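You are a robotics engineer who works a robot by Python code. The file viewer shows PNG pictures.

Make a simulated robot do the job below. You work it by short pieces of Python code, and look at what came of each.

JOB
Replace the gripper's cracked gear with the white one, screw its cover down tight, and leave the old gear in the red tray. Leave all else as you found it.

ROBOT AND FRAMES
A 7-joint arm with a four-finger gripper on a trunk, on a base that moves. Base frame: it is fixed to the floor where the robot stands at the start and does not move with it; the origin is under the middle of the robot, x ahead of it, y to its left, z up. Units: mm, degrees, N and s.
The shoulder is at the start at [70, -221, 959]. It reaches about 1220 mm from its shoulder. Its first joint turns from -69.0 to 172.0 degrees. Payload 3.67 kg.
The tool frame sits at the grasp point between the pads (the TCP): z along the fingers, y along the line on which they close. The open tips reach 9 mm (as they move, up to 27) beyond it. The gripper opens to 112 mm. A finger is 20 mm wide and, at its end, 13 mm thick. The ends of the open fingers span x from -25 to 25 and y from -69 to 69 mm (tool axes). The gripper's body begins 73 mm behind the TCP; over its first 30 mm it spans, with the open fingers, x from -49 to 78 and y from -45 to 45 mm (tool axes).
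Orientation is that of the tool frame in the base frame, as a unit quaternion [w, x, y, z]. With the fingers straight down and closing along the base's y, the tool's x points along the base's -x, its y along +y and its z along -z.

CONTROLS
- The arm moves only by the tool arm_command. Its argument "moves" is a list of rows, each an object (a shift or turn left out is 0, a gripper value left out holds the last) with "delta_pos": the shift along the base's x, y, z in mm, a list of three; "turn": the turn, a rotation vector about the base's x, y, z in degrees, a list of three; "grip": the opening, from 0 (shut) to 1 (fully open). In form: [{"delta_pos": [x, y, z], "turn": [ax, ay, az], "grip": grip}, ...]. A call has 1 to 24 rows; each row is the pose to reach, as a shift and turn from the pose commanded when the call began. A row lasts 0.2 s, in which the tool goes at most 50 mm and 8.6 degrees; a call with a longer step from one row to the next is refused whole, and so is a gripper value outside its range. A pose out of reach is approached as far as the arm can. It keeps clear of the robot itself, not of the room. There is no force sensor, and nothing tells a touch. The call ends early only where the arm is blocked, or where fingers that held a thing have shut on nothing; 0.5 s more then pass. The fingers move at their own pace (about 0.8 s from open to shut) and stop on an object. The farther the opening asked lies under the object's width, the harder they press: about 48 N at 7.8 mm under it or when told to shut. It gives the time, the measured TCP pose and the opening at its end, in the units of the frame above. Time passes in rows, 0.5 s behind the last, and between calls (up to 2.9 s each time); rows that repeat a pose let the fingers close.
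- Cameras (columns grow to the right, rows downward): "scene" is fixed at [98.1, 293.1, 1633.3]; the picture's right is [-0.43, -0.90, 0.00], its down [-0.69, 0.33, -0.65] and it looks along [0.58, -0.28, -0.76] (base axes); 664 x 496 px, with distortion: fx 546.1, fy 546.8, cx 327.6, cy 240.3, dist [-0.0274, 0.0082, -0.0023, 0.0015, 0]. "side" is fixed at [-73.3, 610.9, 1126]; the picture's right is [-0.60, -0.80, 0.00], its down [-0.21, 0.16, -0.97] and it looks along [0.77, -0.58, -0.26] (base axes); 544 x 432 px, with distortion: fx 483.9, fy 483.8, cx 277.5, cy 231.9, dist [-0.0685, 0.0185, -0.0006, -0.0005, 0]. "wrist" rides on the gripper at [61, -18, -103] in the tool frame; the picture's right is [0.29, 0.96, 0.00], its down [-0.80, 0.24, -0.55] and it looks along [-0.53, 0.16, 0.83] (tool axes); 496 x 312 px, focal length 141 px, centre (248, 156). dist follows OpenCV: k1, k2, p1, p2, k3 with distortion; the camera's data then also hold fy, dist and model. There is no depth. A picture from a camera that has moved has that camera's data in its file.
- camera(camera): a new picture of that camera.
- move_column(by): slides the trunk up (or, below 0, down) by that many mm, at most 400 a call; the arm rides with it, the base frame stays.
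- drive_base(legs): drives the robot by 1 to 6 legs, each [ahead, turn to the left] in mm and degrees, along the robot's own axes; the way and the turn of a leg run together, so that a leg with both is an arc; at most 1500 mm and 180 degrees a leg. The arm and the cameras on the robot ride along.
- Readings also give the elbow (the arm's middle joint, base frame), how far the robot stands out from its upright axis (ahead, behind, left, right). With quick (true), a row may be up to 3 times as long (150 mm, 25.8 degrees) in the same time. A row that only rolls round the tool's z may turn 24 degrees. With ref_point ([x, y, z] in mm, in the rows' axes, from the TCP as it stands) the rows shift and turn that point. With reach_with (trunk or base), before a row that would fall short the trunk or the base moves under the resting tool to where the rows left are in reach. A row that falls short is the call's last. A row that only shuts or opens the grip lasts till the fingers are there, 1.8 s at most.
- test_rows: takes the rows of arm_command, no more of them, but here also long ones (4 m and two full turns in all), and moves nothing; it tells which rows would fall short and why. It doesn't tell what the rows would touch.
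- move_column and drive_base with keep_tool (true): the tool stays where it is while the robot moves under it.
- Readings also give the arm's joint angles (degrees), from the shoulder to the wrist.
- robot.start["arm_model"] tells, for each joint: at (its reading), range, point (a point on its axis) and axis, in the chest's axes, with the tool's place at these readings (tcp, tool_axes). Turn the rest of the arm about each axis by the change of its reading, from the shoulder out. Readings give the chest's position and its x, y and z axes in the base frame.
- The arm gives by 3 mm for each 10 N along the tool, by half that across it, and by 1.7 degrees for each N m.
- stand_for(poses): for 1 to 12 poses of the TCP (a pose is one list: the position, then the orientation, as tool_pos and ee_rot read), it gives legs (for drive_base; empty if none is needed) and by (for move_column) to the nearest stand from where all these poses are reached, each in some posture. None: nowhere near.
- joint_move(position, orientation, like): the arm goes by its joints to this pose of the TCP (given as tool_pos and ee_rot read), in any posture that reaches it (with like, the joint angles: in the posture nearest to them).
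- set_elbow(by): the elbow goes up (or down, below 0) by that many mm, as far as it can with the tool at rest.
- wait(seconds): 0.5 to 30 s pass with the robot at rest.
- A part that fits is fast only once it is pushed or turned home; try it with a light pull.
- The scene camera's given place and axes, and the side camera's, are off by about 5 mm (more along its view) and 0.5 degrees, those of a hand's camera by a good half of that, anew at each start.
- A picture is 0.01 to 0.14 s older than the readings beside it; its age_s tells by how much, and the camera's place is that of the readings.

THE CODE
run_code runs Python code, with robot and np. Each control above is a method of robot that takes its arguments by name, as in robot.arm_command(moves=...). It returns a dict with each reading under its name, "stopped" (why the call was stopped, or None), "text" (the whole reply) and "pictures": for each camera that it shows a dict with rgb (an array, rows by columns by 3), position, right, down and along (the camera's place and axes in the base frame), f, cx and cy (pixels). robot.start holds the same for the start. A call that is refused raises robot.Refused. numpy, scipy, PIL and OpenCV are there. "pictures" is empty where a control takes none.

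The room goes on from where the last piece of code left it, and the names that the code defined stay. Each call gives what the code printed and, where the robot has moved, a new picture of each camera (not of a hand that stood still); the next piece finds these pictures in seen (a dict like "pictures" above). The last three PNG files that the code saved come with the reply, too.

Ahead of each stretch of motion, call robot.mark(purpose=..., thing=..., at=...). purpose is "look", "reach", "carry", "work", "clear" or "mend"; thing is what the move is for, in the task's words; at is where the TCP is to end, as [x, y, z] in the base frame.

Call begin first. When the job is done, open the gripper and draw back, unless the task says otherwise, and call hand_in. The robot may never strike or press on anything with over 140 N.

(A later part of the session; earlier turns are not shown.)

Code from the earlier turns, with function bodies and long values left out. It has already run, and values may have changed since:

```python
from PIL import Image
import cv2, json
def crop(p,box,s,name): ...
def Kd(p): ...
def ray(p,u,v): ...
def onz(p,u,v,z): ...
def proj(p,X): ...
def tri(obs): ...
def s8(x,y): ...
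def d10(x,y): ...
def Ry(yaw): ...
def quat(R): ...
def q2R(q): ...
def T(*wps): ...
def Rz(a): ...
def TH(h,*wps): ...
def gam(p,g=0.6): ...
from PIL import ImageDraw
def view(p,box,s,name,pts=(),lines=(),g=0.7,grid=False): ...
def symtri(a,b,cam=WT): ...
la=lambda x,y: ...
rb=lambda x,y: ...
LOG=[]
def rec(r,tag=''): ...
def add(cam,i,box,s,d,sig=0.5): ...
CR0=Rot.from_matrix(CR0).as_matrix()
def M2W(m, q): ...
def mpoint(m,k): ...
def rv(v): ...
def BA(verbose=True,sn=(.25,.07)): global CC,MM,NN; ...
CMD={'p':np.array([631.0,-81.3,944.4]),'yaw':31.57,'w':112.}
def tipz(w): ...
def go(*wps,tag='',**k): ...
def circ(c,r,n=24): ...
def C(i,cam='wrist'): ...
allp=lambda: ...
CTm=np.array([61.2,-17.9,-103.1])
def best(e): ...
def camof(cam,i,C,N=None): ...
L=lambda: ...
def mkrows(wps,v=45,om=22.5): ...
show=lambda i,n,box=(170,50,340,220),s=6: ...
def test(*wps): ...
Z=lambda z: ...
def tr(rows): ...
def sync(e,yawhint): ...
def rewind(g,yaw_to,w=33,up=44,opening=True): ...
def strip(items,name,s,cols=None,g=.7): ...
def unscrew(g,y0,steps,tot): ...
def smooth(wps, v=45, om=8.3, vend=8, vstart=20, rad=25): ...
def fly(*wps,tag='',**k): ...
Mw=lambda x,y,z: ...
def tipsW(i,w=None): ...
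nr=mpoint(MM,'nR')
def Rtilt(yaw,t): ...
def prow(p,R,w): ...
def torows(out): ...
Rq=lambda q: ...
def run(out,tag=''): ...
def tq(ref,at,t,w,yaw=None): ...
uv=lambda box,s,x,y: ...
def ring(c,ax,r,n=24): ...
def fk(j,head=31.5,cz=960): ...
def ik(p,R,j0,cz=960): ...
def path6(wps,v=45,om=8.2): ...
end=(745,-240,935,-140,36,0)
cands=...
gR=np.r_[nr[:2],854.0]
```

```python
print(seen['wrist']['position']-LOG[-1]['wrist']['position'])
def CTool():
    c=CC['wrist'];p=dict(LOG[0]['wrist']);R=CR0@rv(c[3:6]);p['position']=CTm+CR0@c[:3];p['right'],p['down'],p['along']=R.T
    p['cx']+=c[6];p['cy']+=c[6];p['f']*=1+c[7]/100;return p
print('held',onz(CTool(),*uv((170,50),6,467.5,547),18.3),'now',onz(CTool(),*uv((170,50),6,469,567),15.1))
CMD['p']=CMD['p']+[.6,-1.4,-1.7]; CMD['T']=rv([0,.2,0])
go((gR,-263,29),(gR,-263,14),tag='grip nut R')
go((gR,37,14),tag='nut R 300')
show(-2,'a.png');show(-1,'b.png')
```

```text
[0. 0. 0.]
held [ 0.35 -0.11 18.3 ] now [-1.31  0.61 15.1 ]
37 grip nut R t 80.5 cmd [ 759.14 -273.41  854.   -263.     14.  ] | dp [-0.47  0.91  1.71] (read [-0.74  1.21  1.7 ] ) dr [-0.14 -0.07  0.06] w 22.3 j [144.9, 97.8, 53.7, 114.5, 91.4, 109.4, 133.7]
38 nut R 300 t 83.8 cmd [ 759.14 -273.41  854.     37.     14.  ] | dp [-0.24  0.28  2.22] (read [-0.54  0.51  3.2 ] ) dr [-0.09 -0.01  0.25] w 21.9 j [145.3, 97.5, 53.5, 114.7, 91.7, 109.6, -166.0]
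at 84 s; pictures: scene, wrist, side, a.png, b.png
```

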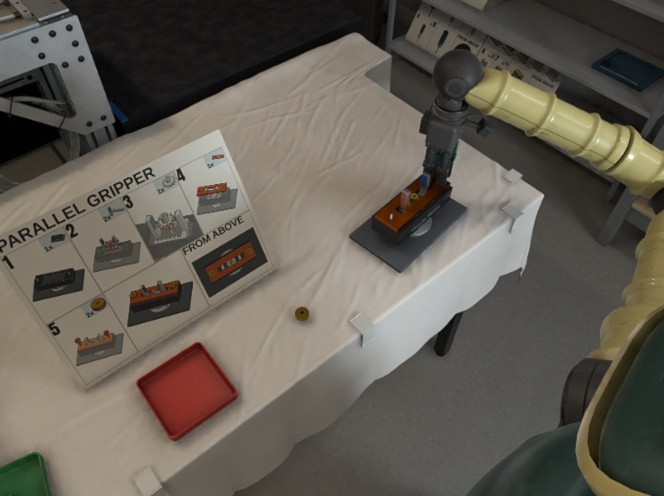

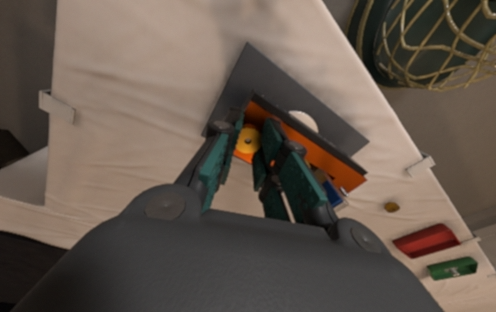

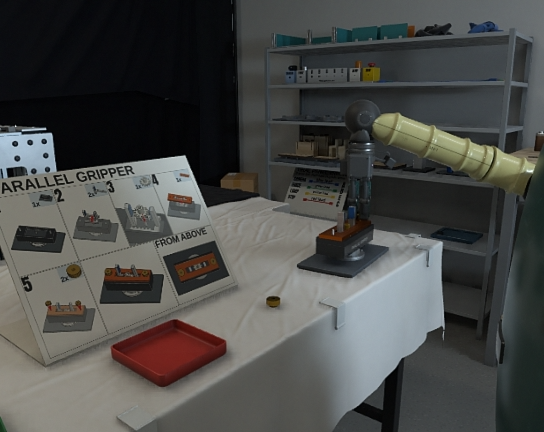

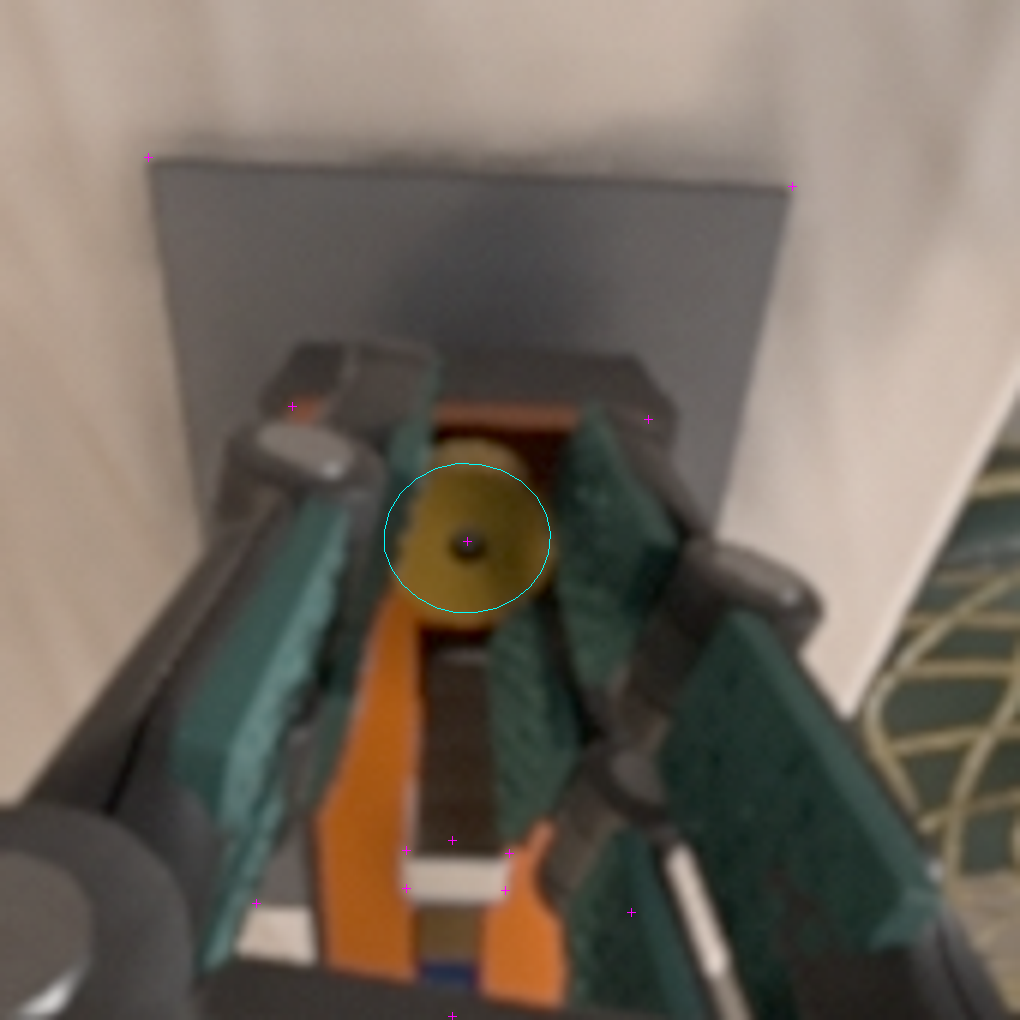

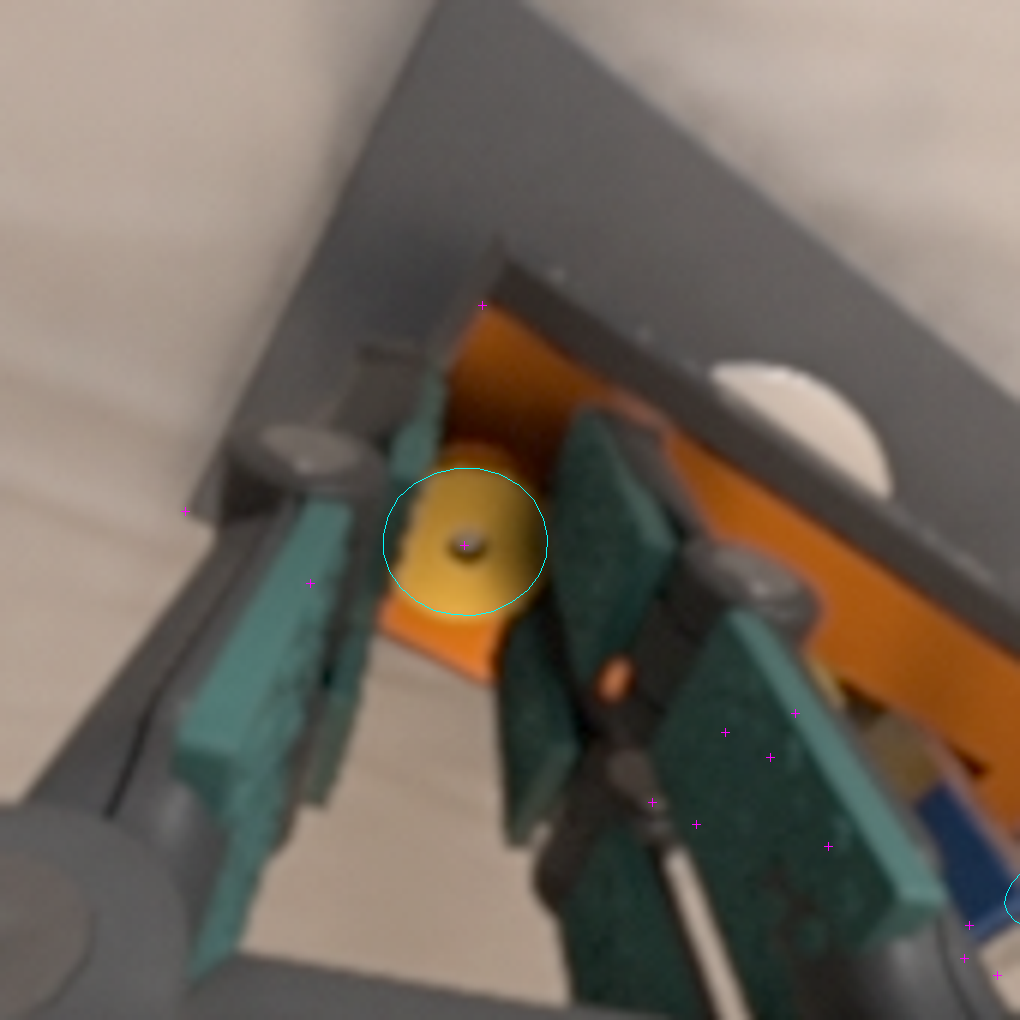

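```python
CMD['p']=CMD['p']+[-.3,.6,1.4]
def rewind(g,yaw_to,w=31,ztop=899):
    y0=CMD['yaw'];s=np.sign(yaw_to-y0);top=np.r_[g[:2],ztop]
    return mkrows([(CMD['p'].copy(),y0,w),(top-Z(22),y0+s*8.3,w),(top,y0+s*16.6,w),(top,yaw_to-s*22,w),(top-Z(16),yaw_to-s*13.7,w),(g+Z(12),yaw_to-s*5.4,w),(g+Z(3),yaw_to,w),(g,yaw_to,w)],om=23.95)
for k in range(3):
    e=run(rewind(gR,-263),'rewound')
    assert np.linalg.norm(e['dp'][:2])<2.2
    e=go((gR,-263,19),(gR+Z(1),-255,19),(gR+Z(1),37,19),tag='nut R %d'%(600+300*k))
    assert e['w']>21
show(-2,'a.png');show(-1,'b.png')
```

```text
39 rewound t 88.1 cmd [ 759.14 -273.41  854.   -263.     31.  ] | dp [ 0.26  0.03 -0.56] (read [0.06 0.21 0.4 ] ) dr [0.07 0.25 0.12] w 31.0 j [143.8, 97.7, 54.4, 114.1, 91.7, 109.0, 133.4]
40 nut R 600 t 91.8 cmd [ 759.14 -273.41  855.     37.     19.  ] | dp [-0.27 -0.01 -0.55] (read [-0.34 -0.19 -0.8 ] ) dr [0.21 0.29 0.25] w 22.1 j [144.5, 97.7, 53.9, 114.2, 91.8, 109.3, -166.5]
41 rewound t 96.2 cmd [ 759.14 -273.41  854.   -263.     31.  ] | dp [ 0.84  0.56 -0.02] (read [1.16 0.81 0.  ] ) dr [0.13 0.28 0.  ] w 31.1 j [143.3, 97.7, 54.9, 114.2, 91.8, 109.0, 133.6]
42 nut R 900 t 99.8 cmd [ 759.14 -273.41  855.     37.     19.  ] | dp [ 1.02 -0.49 -0.1 ] (read [ 0.56 -0.79 -0.3 ] ) dr [0.04 0.05 0.44] w 24.2 j [144.2, 97.3, 54.3, 114.7, 91.8, 109.3, -166.1]
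43 rewound t 104.3 cmd [ 759.14 -273.41  854.   -263.     31.  ] | dp [-0.12  1.02 -0.46] (read [ 0.36  1.21 -0.2 ] ) dr [ 0.02  0.14 -0.03] w 31.1 j [143.0, 97.5, 55.1, 114.3, 91.8, 108.7, 133.7]
44 nut R 1200 t 108.0 cmd [ 759.14 -273.41  855.     37.     19.  ] | dp [-0.19  0.7  -0.2 ] (read [-0.24  0.51  0.5 ] ) dr [-0.13  0.14  0.27] w 22.1 j [143.9, 97.5, 54.4, 114.4, 91.6, 109.2, -166.5]
at 108 s; pictures: scene, wrist, side, a.png, b.png
```

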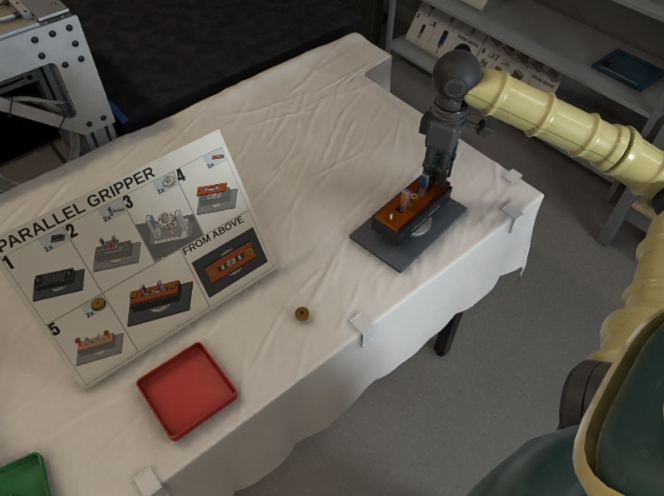

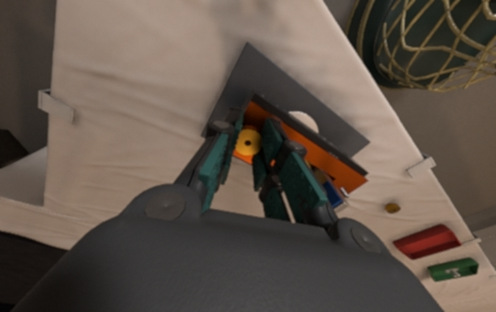

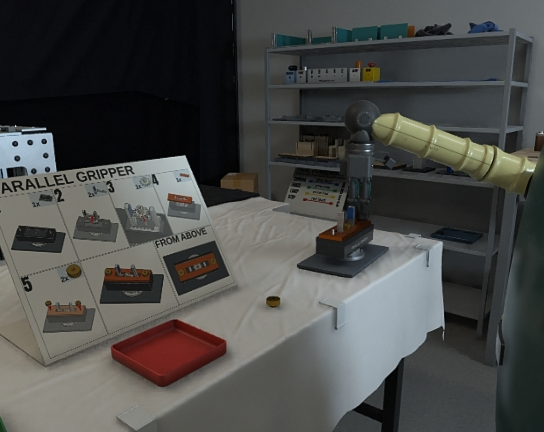

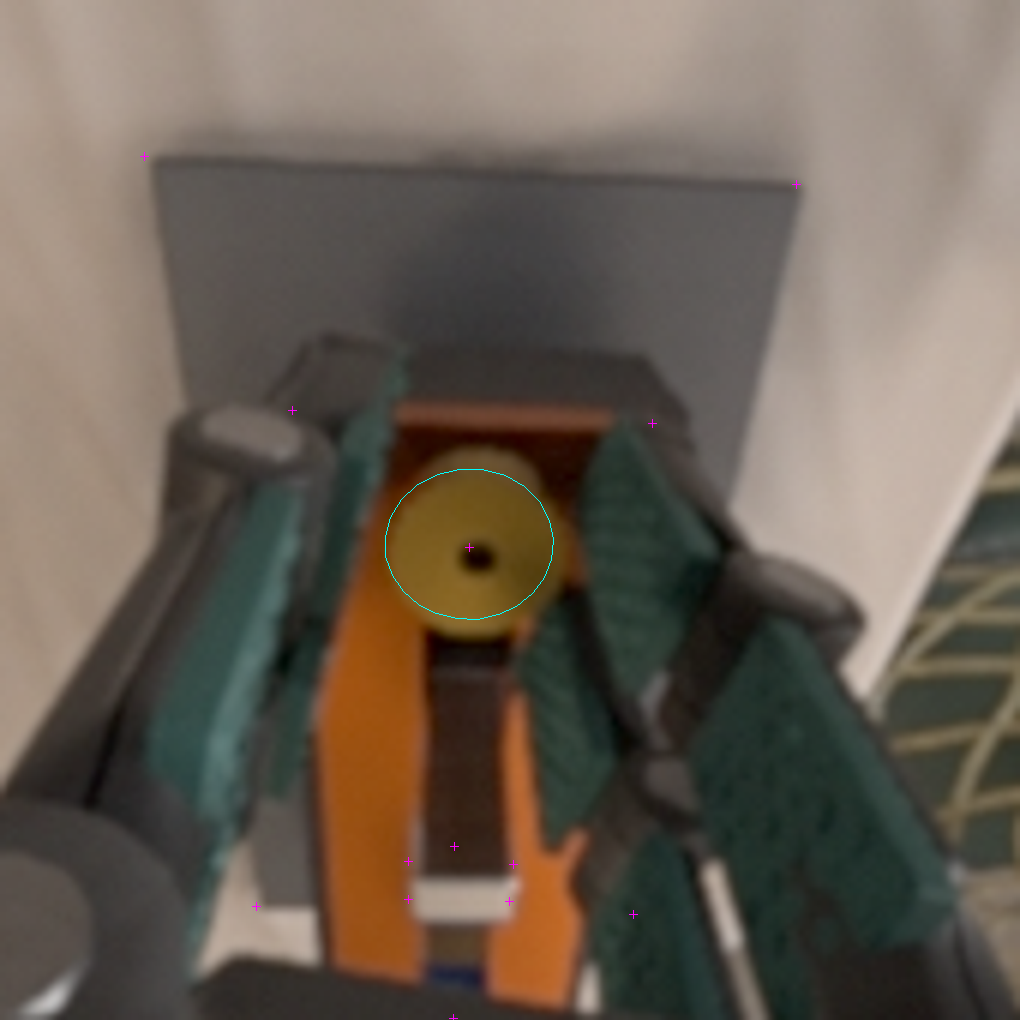

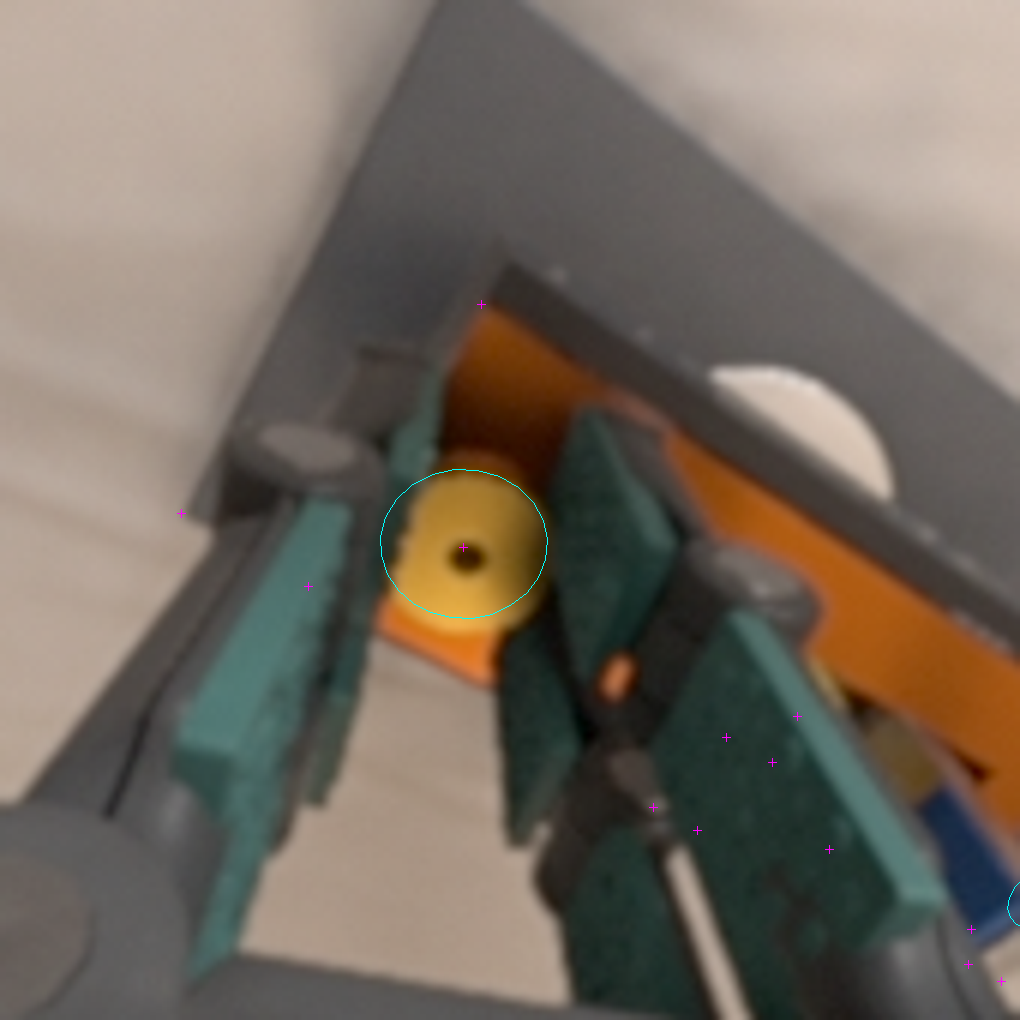

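```python
def ortho(cam,z,cx,cy,hx,hy,s=8,g=.7,marks=()):
    # top view in model axes: picture right = model -y, picture up = model +x
    ys=cy+hy-(np.arange(int(2*hy*s))+.5)/s;xs=cx+hx-(np.arange(int(2*hx*s))+.5)/s
    X,Y=np.meshgrid(xs,ys,indexing='ij');Pw=M2W(MM,np.c_[X.ravel(),Y.ravel(),np.full(X.size,z)])
    c=(Pw-cam['position'])@np.array([cam['right'],cam['down'],cam['along']]).T
    q=(c[:,:2]/c[:,2:]*cam['f']+[cam['cx'],cam['cy']]) if 'dist' not in cam else proj(cam,Pw)
    q=q.reshape(X.shape+(2,)).astype(np.float32)
    im=Image.fromarray(cv2.remap(gam(cam,g),q[...,0],q[...,1],cv2.INTER_CUBIC));d=ImageDraw.Draw(im)
    for x,y in marks:
        a,b=(cy+hy-y)*s,(cx+hx-x)*s;d.line([a-5,b,a+5,b],fill=(255,0,255));d.line([a,b-5,a,b+5],fill=(255,0,255))
    return im
def grid(ims,name,cols=None):
    cols=cols or len(ims);w,h=ims[0].size;o=Image.new('RGB',(w*cols,h*-(-len(ims)//cols)))
    for k,i in enumerate(ims): o.paste(i,(k%cols*w,k//cols*h))
    o.save(name)
mk=[(a,b) for a in (-8,8) for b in (-38,-30,30,38)]
grid([ortho(C(i),866.7,0,-34,15,15,12,marks=mk) for i in (9,36,37,39,41,43)],'a.png',3)
grid([ortho(C(i),866.7,0,34,15,15,12,marks=mk) for i in (6,35,38,40,42,44)],'b.png',3)
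strip([(LOG[i]['wrist'],(226,110,280,170)) for i in (38,40,42,44)],'c.png',7)
```

```text
at 108 s; pictures: a.png, b.png, c.png
```

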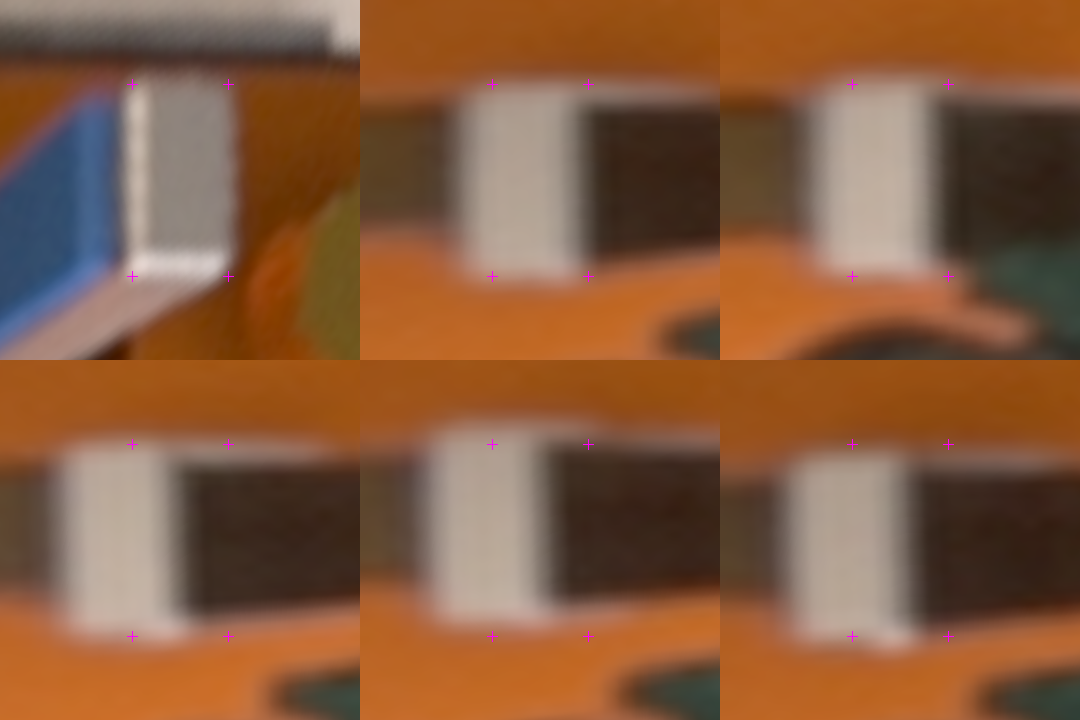

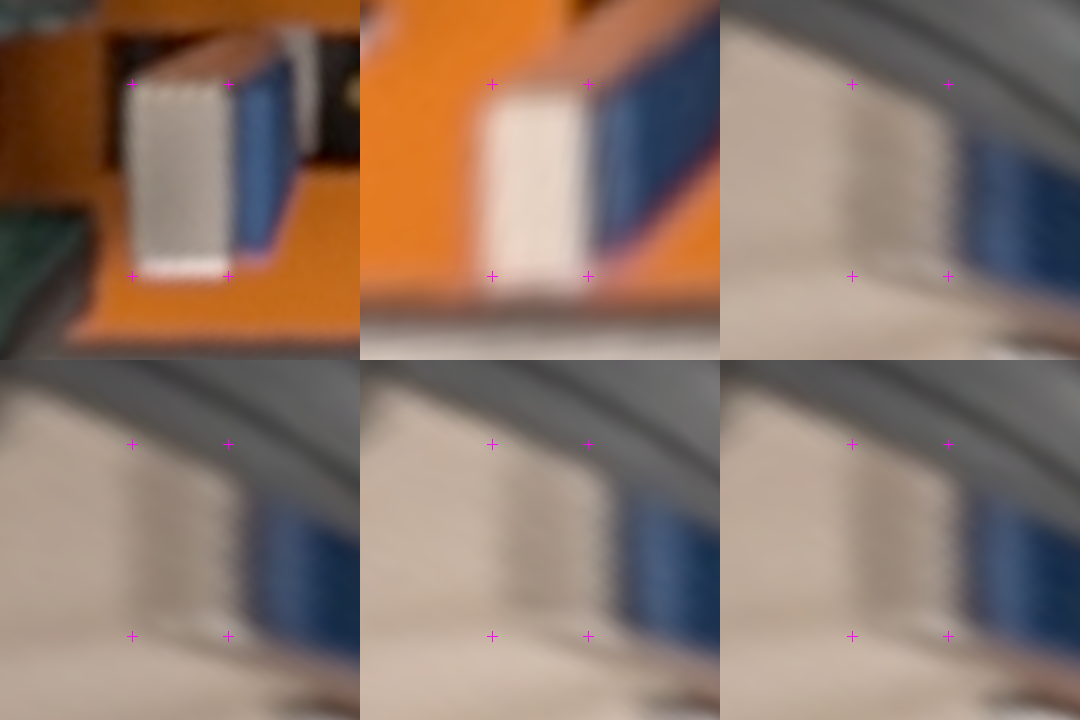

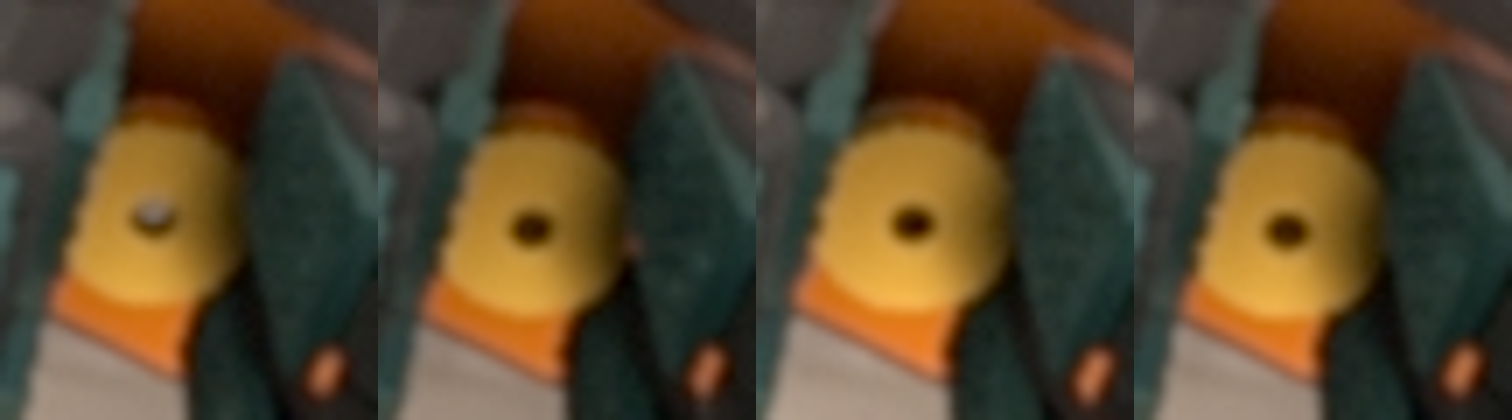

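```python
CMD['p']=CMD['p']+[.3,.4,0]
e=run(rewind(gR,-265),'rewound')
assert np.linalg.norm(e['dp'][:2])<2.2
e=go((gR,-265,19),(gR+Z(2),-257,19),(gR+Z(2),33,19),(gR+Z(5),41,19),tag='nut R 1506')
show(-1,'a.png')
```

```text
45 rewound t 112.4 cmd [ 759.14 -273.41  854.   -265.     31.  ] | dp [ 1.15 -0.08 -0.83] (read [ 1.06 -0.99 -1.1 ] ) dr [-0.02 -0.09 -0.1 ] w 31.1 j [142.8, 97.7, 55.3, 114.4, 91.5, 108.7, 135.7]
46 nut R 1506 t 116.7 cmd [ 759.14 -273.41  859.     41.     19.  ] | dp [ 0.11 -0.08 -1.13] (read [-0.64 -0.49 -1.4 ] ) dr [0.14 0.16 0.16] w 22.0 j [144.0, 97.7, 54.7, 113.9, 91.9, 109.4, -170.8]
at 117 s; pictures: scene, wrist, side, a.png
```

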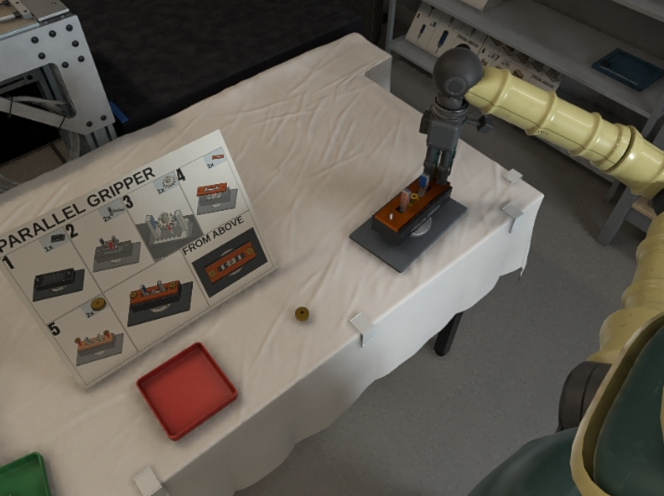

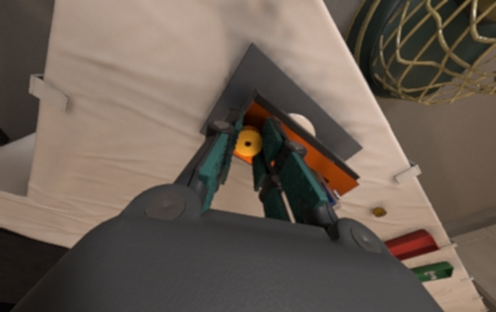

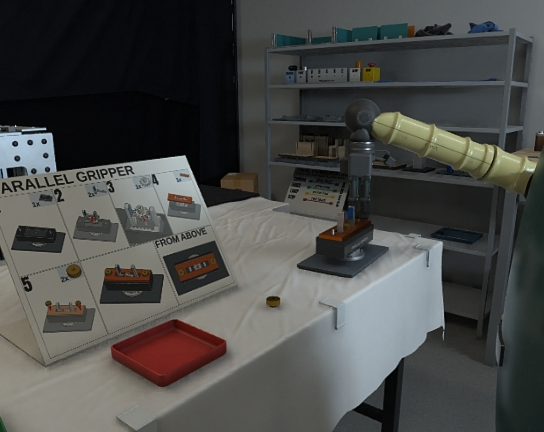

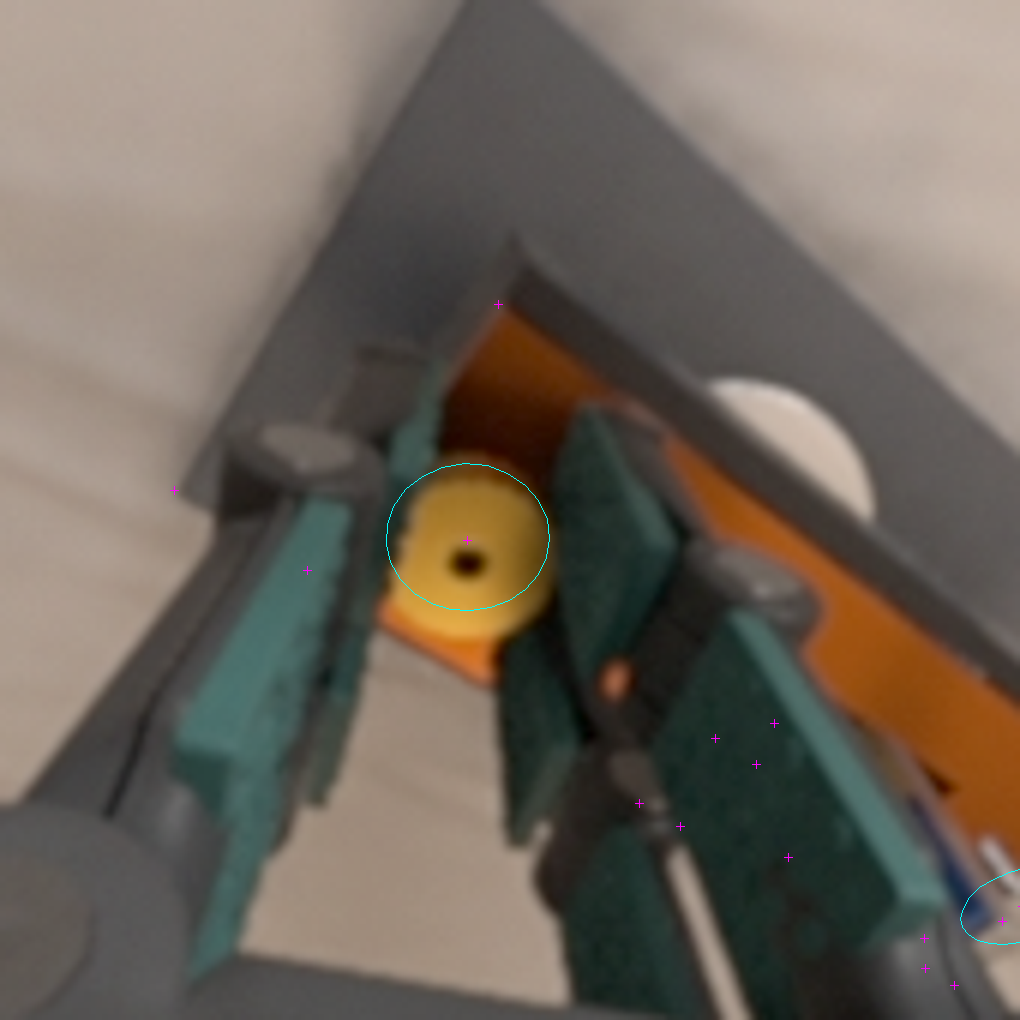

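```python
parkR=Mw(0,-180,755.2)
robot.mark(purpose='carry',thing="the cover's right nut",at=[float(parkR[0]),float(parkR[1]),768.5])
e=go((gR+Z(20),41,19,3),tag='nut R lifted')
show(-1,'a.png');strip([(LOG[i]['side'],(335,185,385,240)) for i in (-2,-1)],'b.png',14)
```

```text
47 nut R lifted t 118.2 cmd [ 759.14 -273.41  874.     41.     19.  ] | dp [ 0.01 -0.98  0.05] (read [-0.84 -0.39  0.6 ] ) dr [0.08 0.12 0.02] w 22.0 j [144.6, 97.0, 55.5, 113.6, 92.7, 110.7, -170.5]
at 118 s; pictures: scene, wrist, side, a.png, b.png
```

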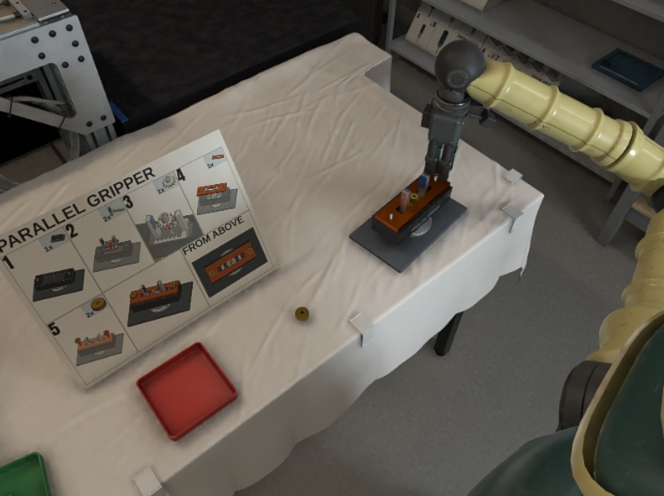

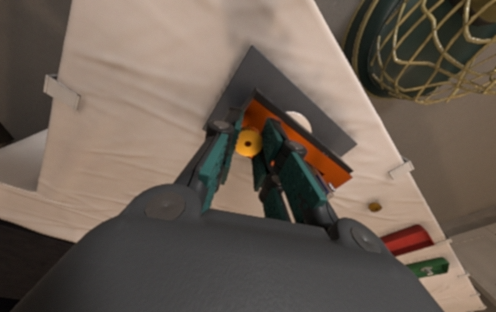

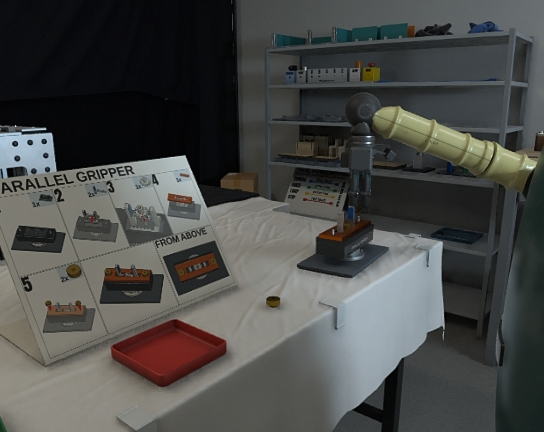

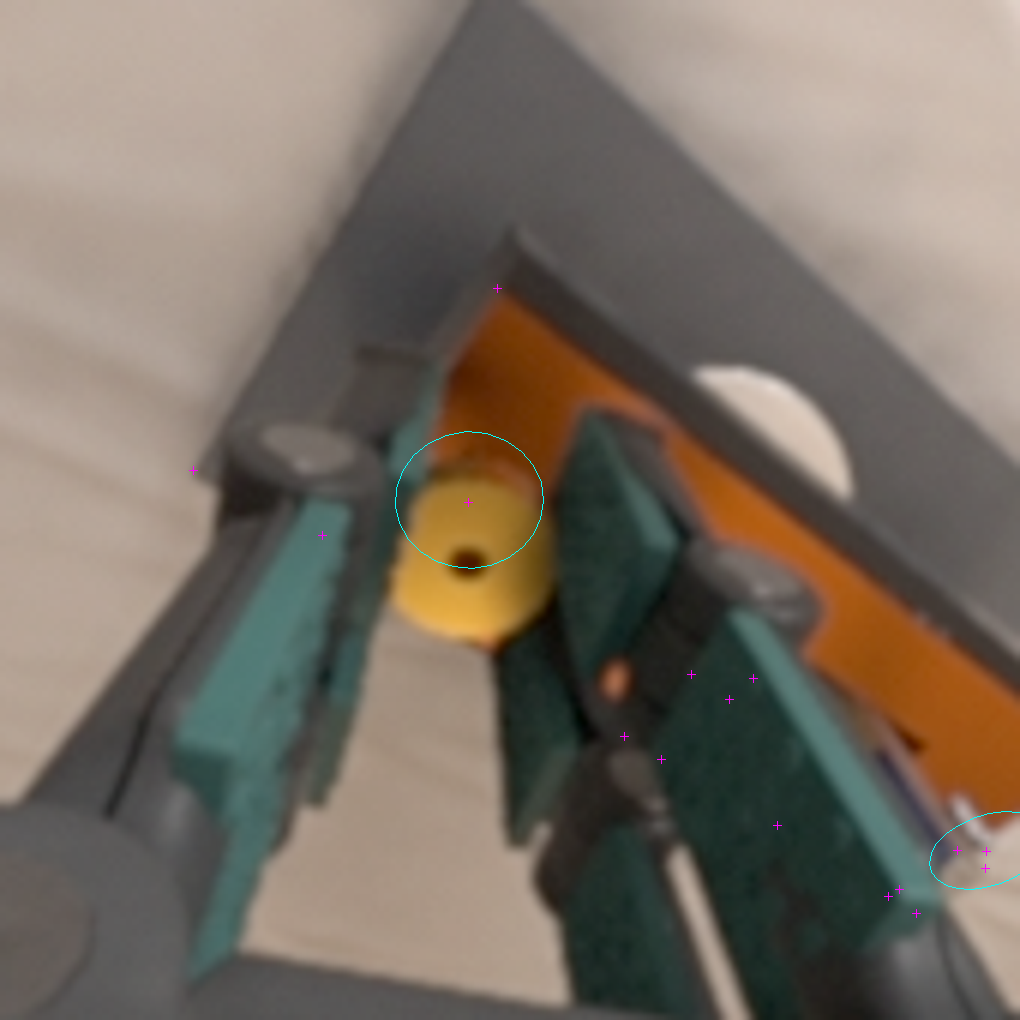

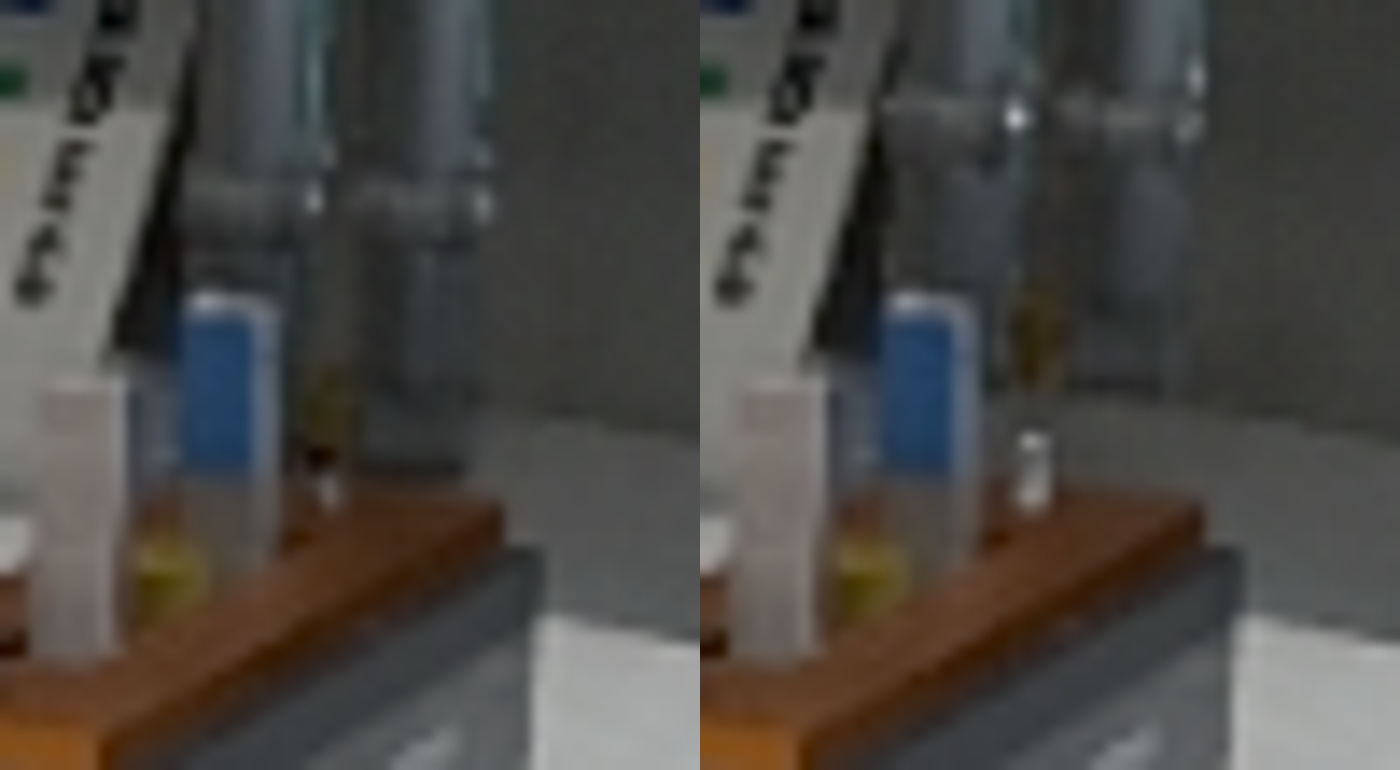

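```python
for z in (12,13,14): print(onz(CTool(),*uv((170,50),6,467,563),z))
pR=np.r_[parkR[:2],768.0]
e=fly((np.r_[parkR[:2],872],10,19),(pR+Z(15),-15,19),(pR,-15,19),v=30,vstart=8,vend=2,rad=35,tag='nut R down')
show(-1,'a.png');print(e['text'])
```

```text
[ 0.88 -0.38 12.  ]
[ 0.36 -0.22 13.  ]
[-0.16 -0.06 14.  ]
48 nut R down t 120.3 cmd [ 797.49 -370.96  768.    -15.     19.  ] | dp [-0.83 -2.28  1.14] (read [-0.99 -2.44  1.3 ] ) dr [-0.01  0.29  0.09] w 22.0 j [141.8, 105.0, 52.8, 107.4, 82.0, 106.6, -128.1]
clock: 120.3
tool_pos: [796.5, -373.4, 769.3]
ee_rot: [-0.003, 0.13, 0.992, -0.001]
grip_width: 22.0
joint angles: [141.8, 105.0, 52.8, 107.4, 82.0, 106.6, -128.1]
elbow: [402.6, -609.4, 868.7]
joints allow a turn about the tool's z of: [300.0, -40.0]
trunk travel left (down, up): [-413.0, 427.0]
robot x, y, heading: [-0.4, 1.2, 31.4]
stands out: [534.0, 280.0, 300.0, 827.0]
chest position: [6.2, -10.2, 967.9]
chest axes: [[0.8522, 0.5232, -0.0002], [-0.5232, 0.8521, 0.0123], [0.0066, -0.0104, 0.9999]]
at 120 s; pictures: scene, wrist, side, a.png
```

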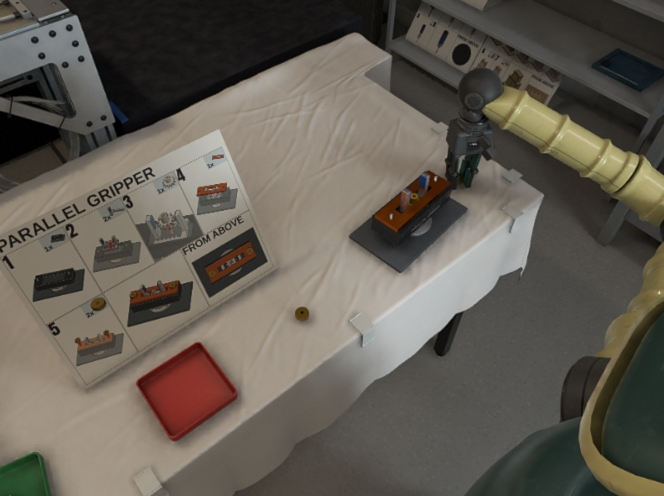

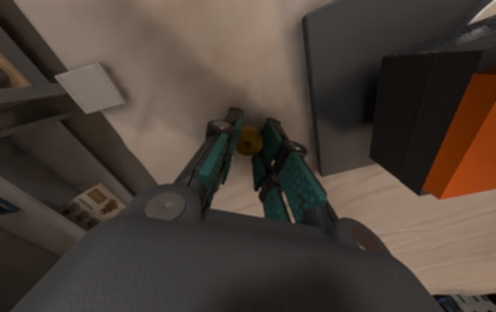

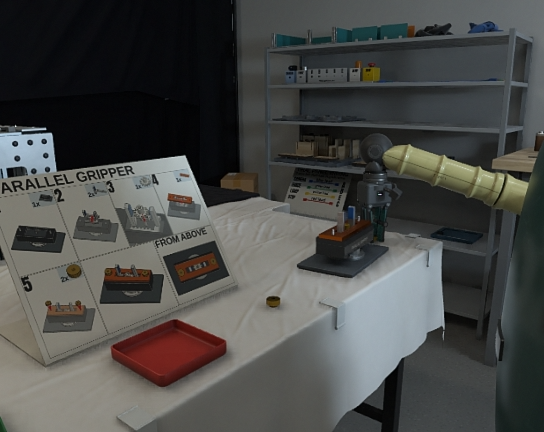

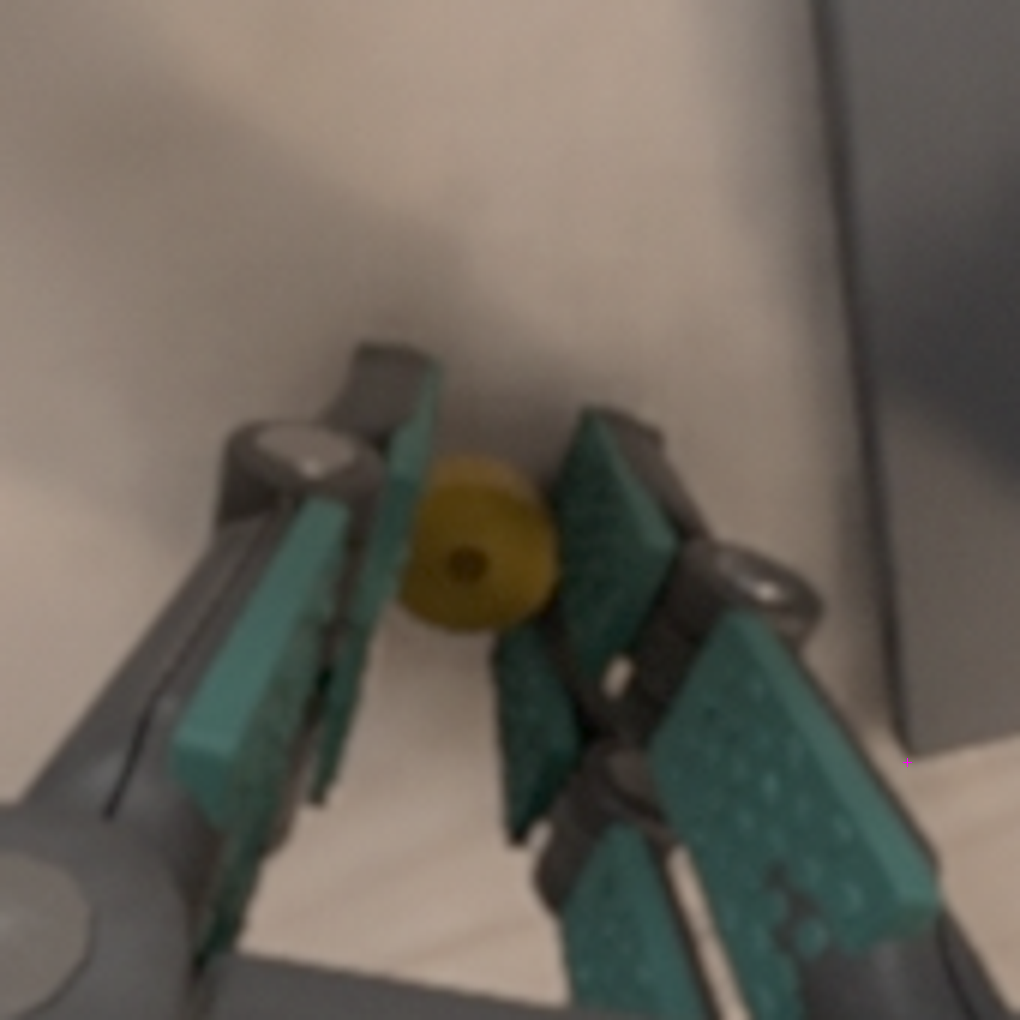

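```python
parkR=np.r_[LOG[48]['p'][:2],755.2]
def boxl(hx,hy,z): return M2W(MM,[(hx,hy,z),(hx,-hy,z),(-hx,-hy,z),(-hx,hy,z),(hx,hy,z)])
def dense(L,n=20): return np.vstack([np.linspace(a,b,n) for a,b in zip(L[:-1],L[1:])])
end_=lambda hx,y,z:M2W(MM,[(hx,y+40,z),(hx,y,z),(-hx,y,z),(-hx,y+20,z)])
view(C(48),(360,20,496,210),6,'a.png',[],[end_(28.8,-90.5,821),end_(28.8,-90.5,813),end_(34,-90.5,813)],g=.5)
view(C(35),(135,60,300,140),9,'b.png',[],[boxl(28.8,90.5,821),boxl(34,90.5,813)],g=.5)
view(C(48,'side'),(305,205,385,270),16,'c.png',[],[boxl(28.8,90.5,821),boxl(34,90.5,813)],g=.5)
```

```text
at 120 s; pictures: a.png, b.png, c.png
```

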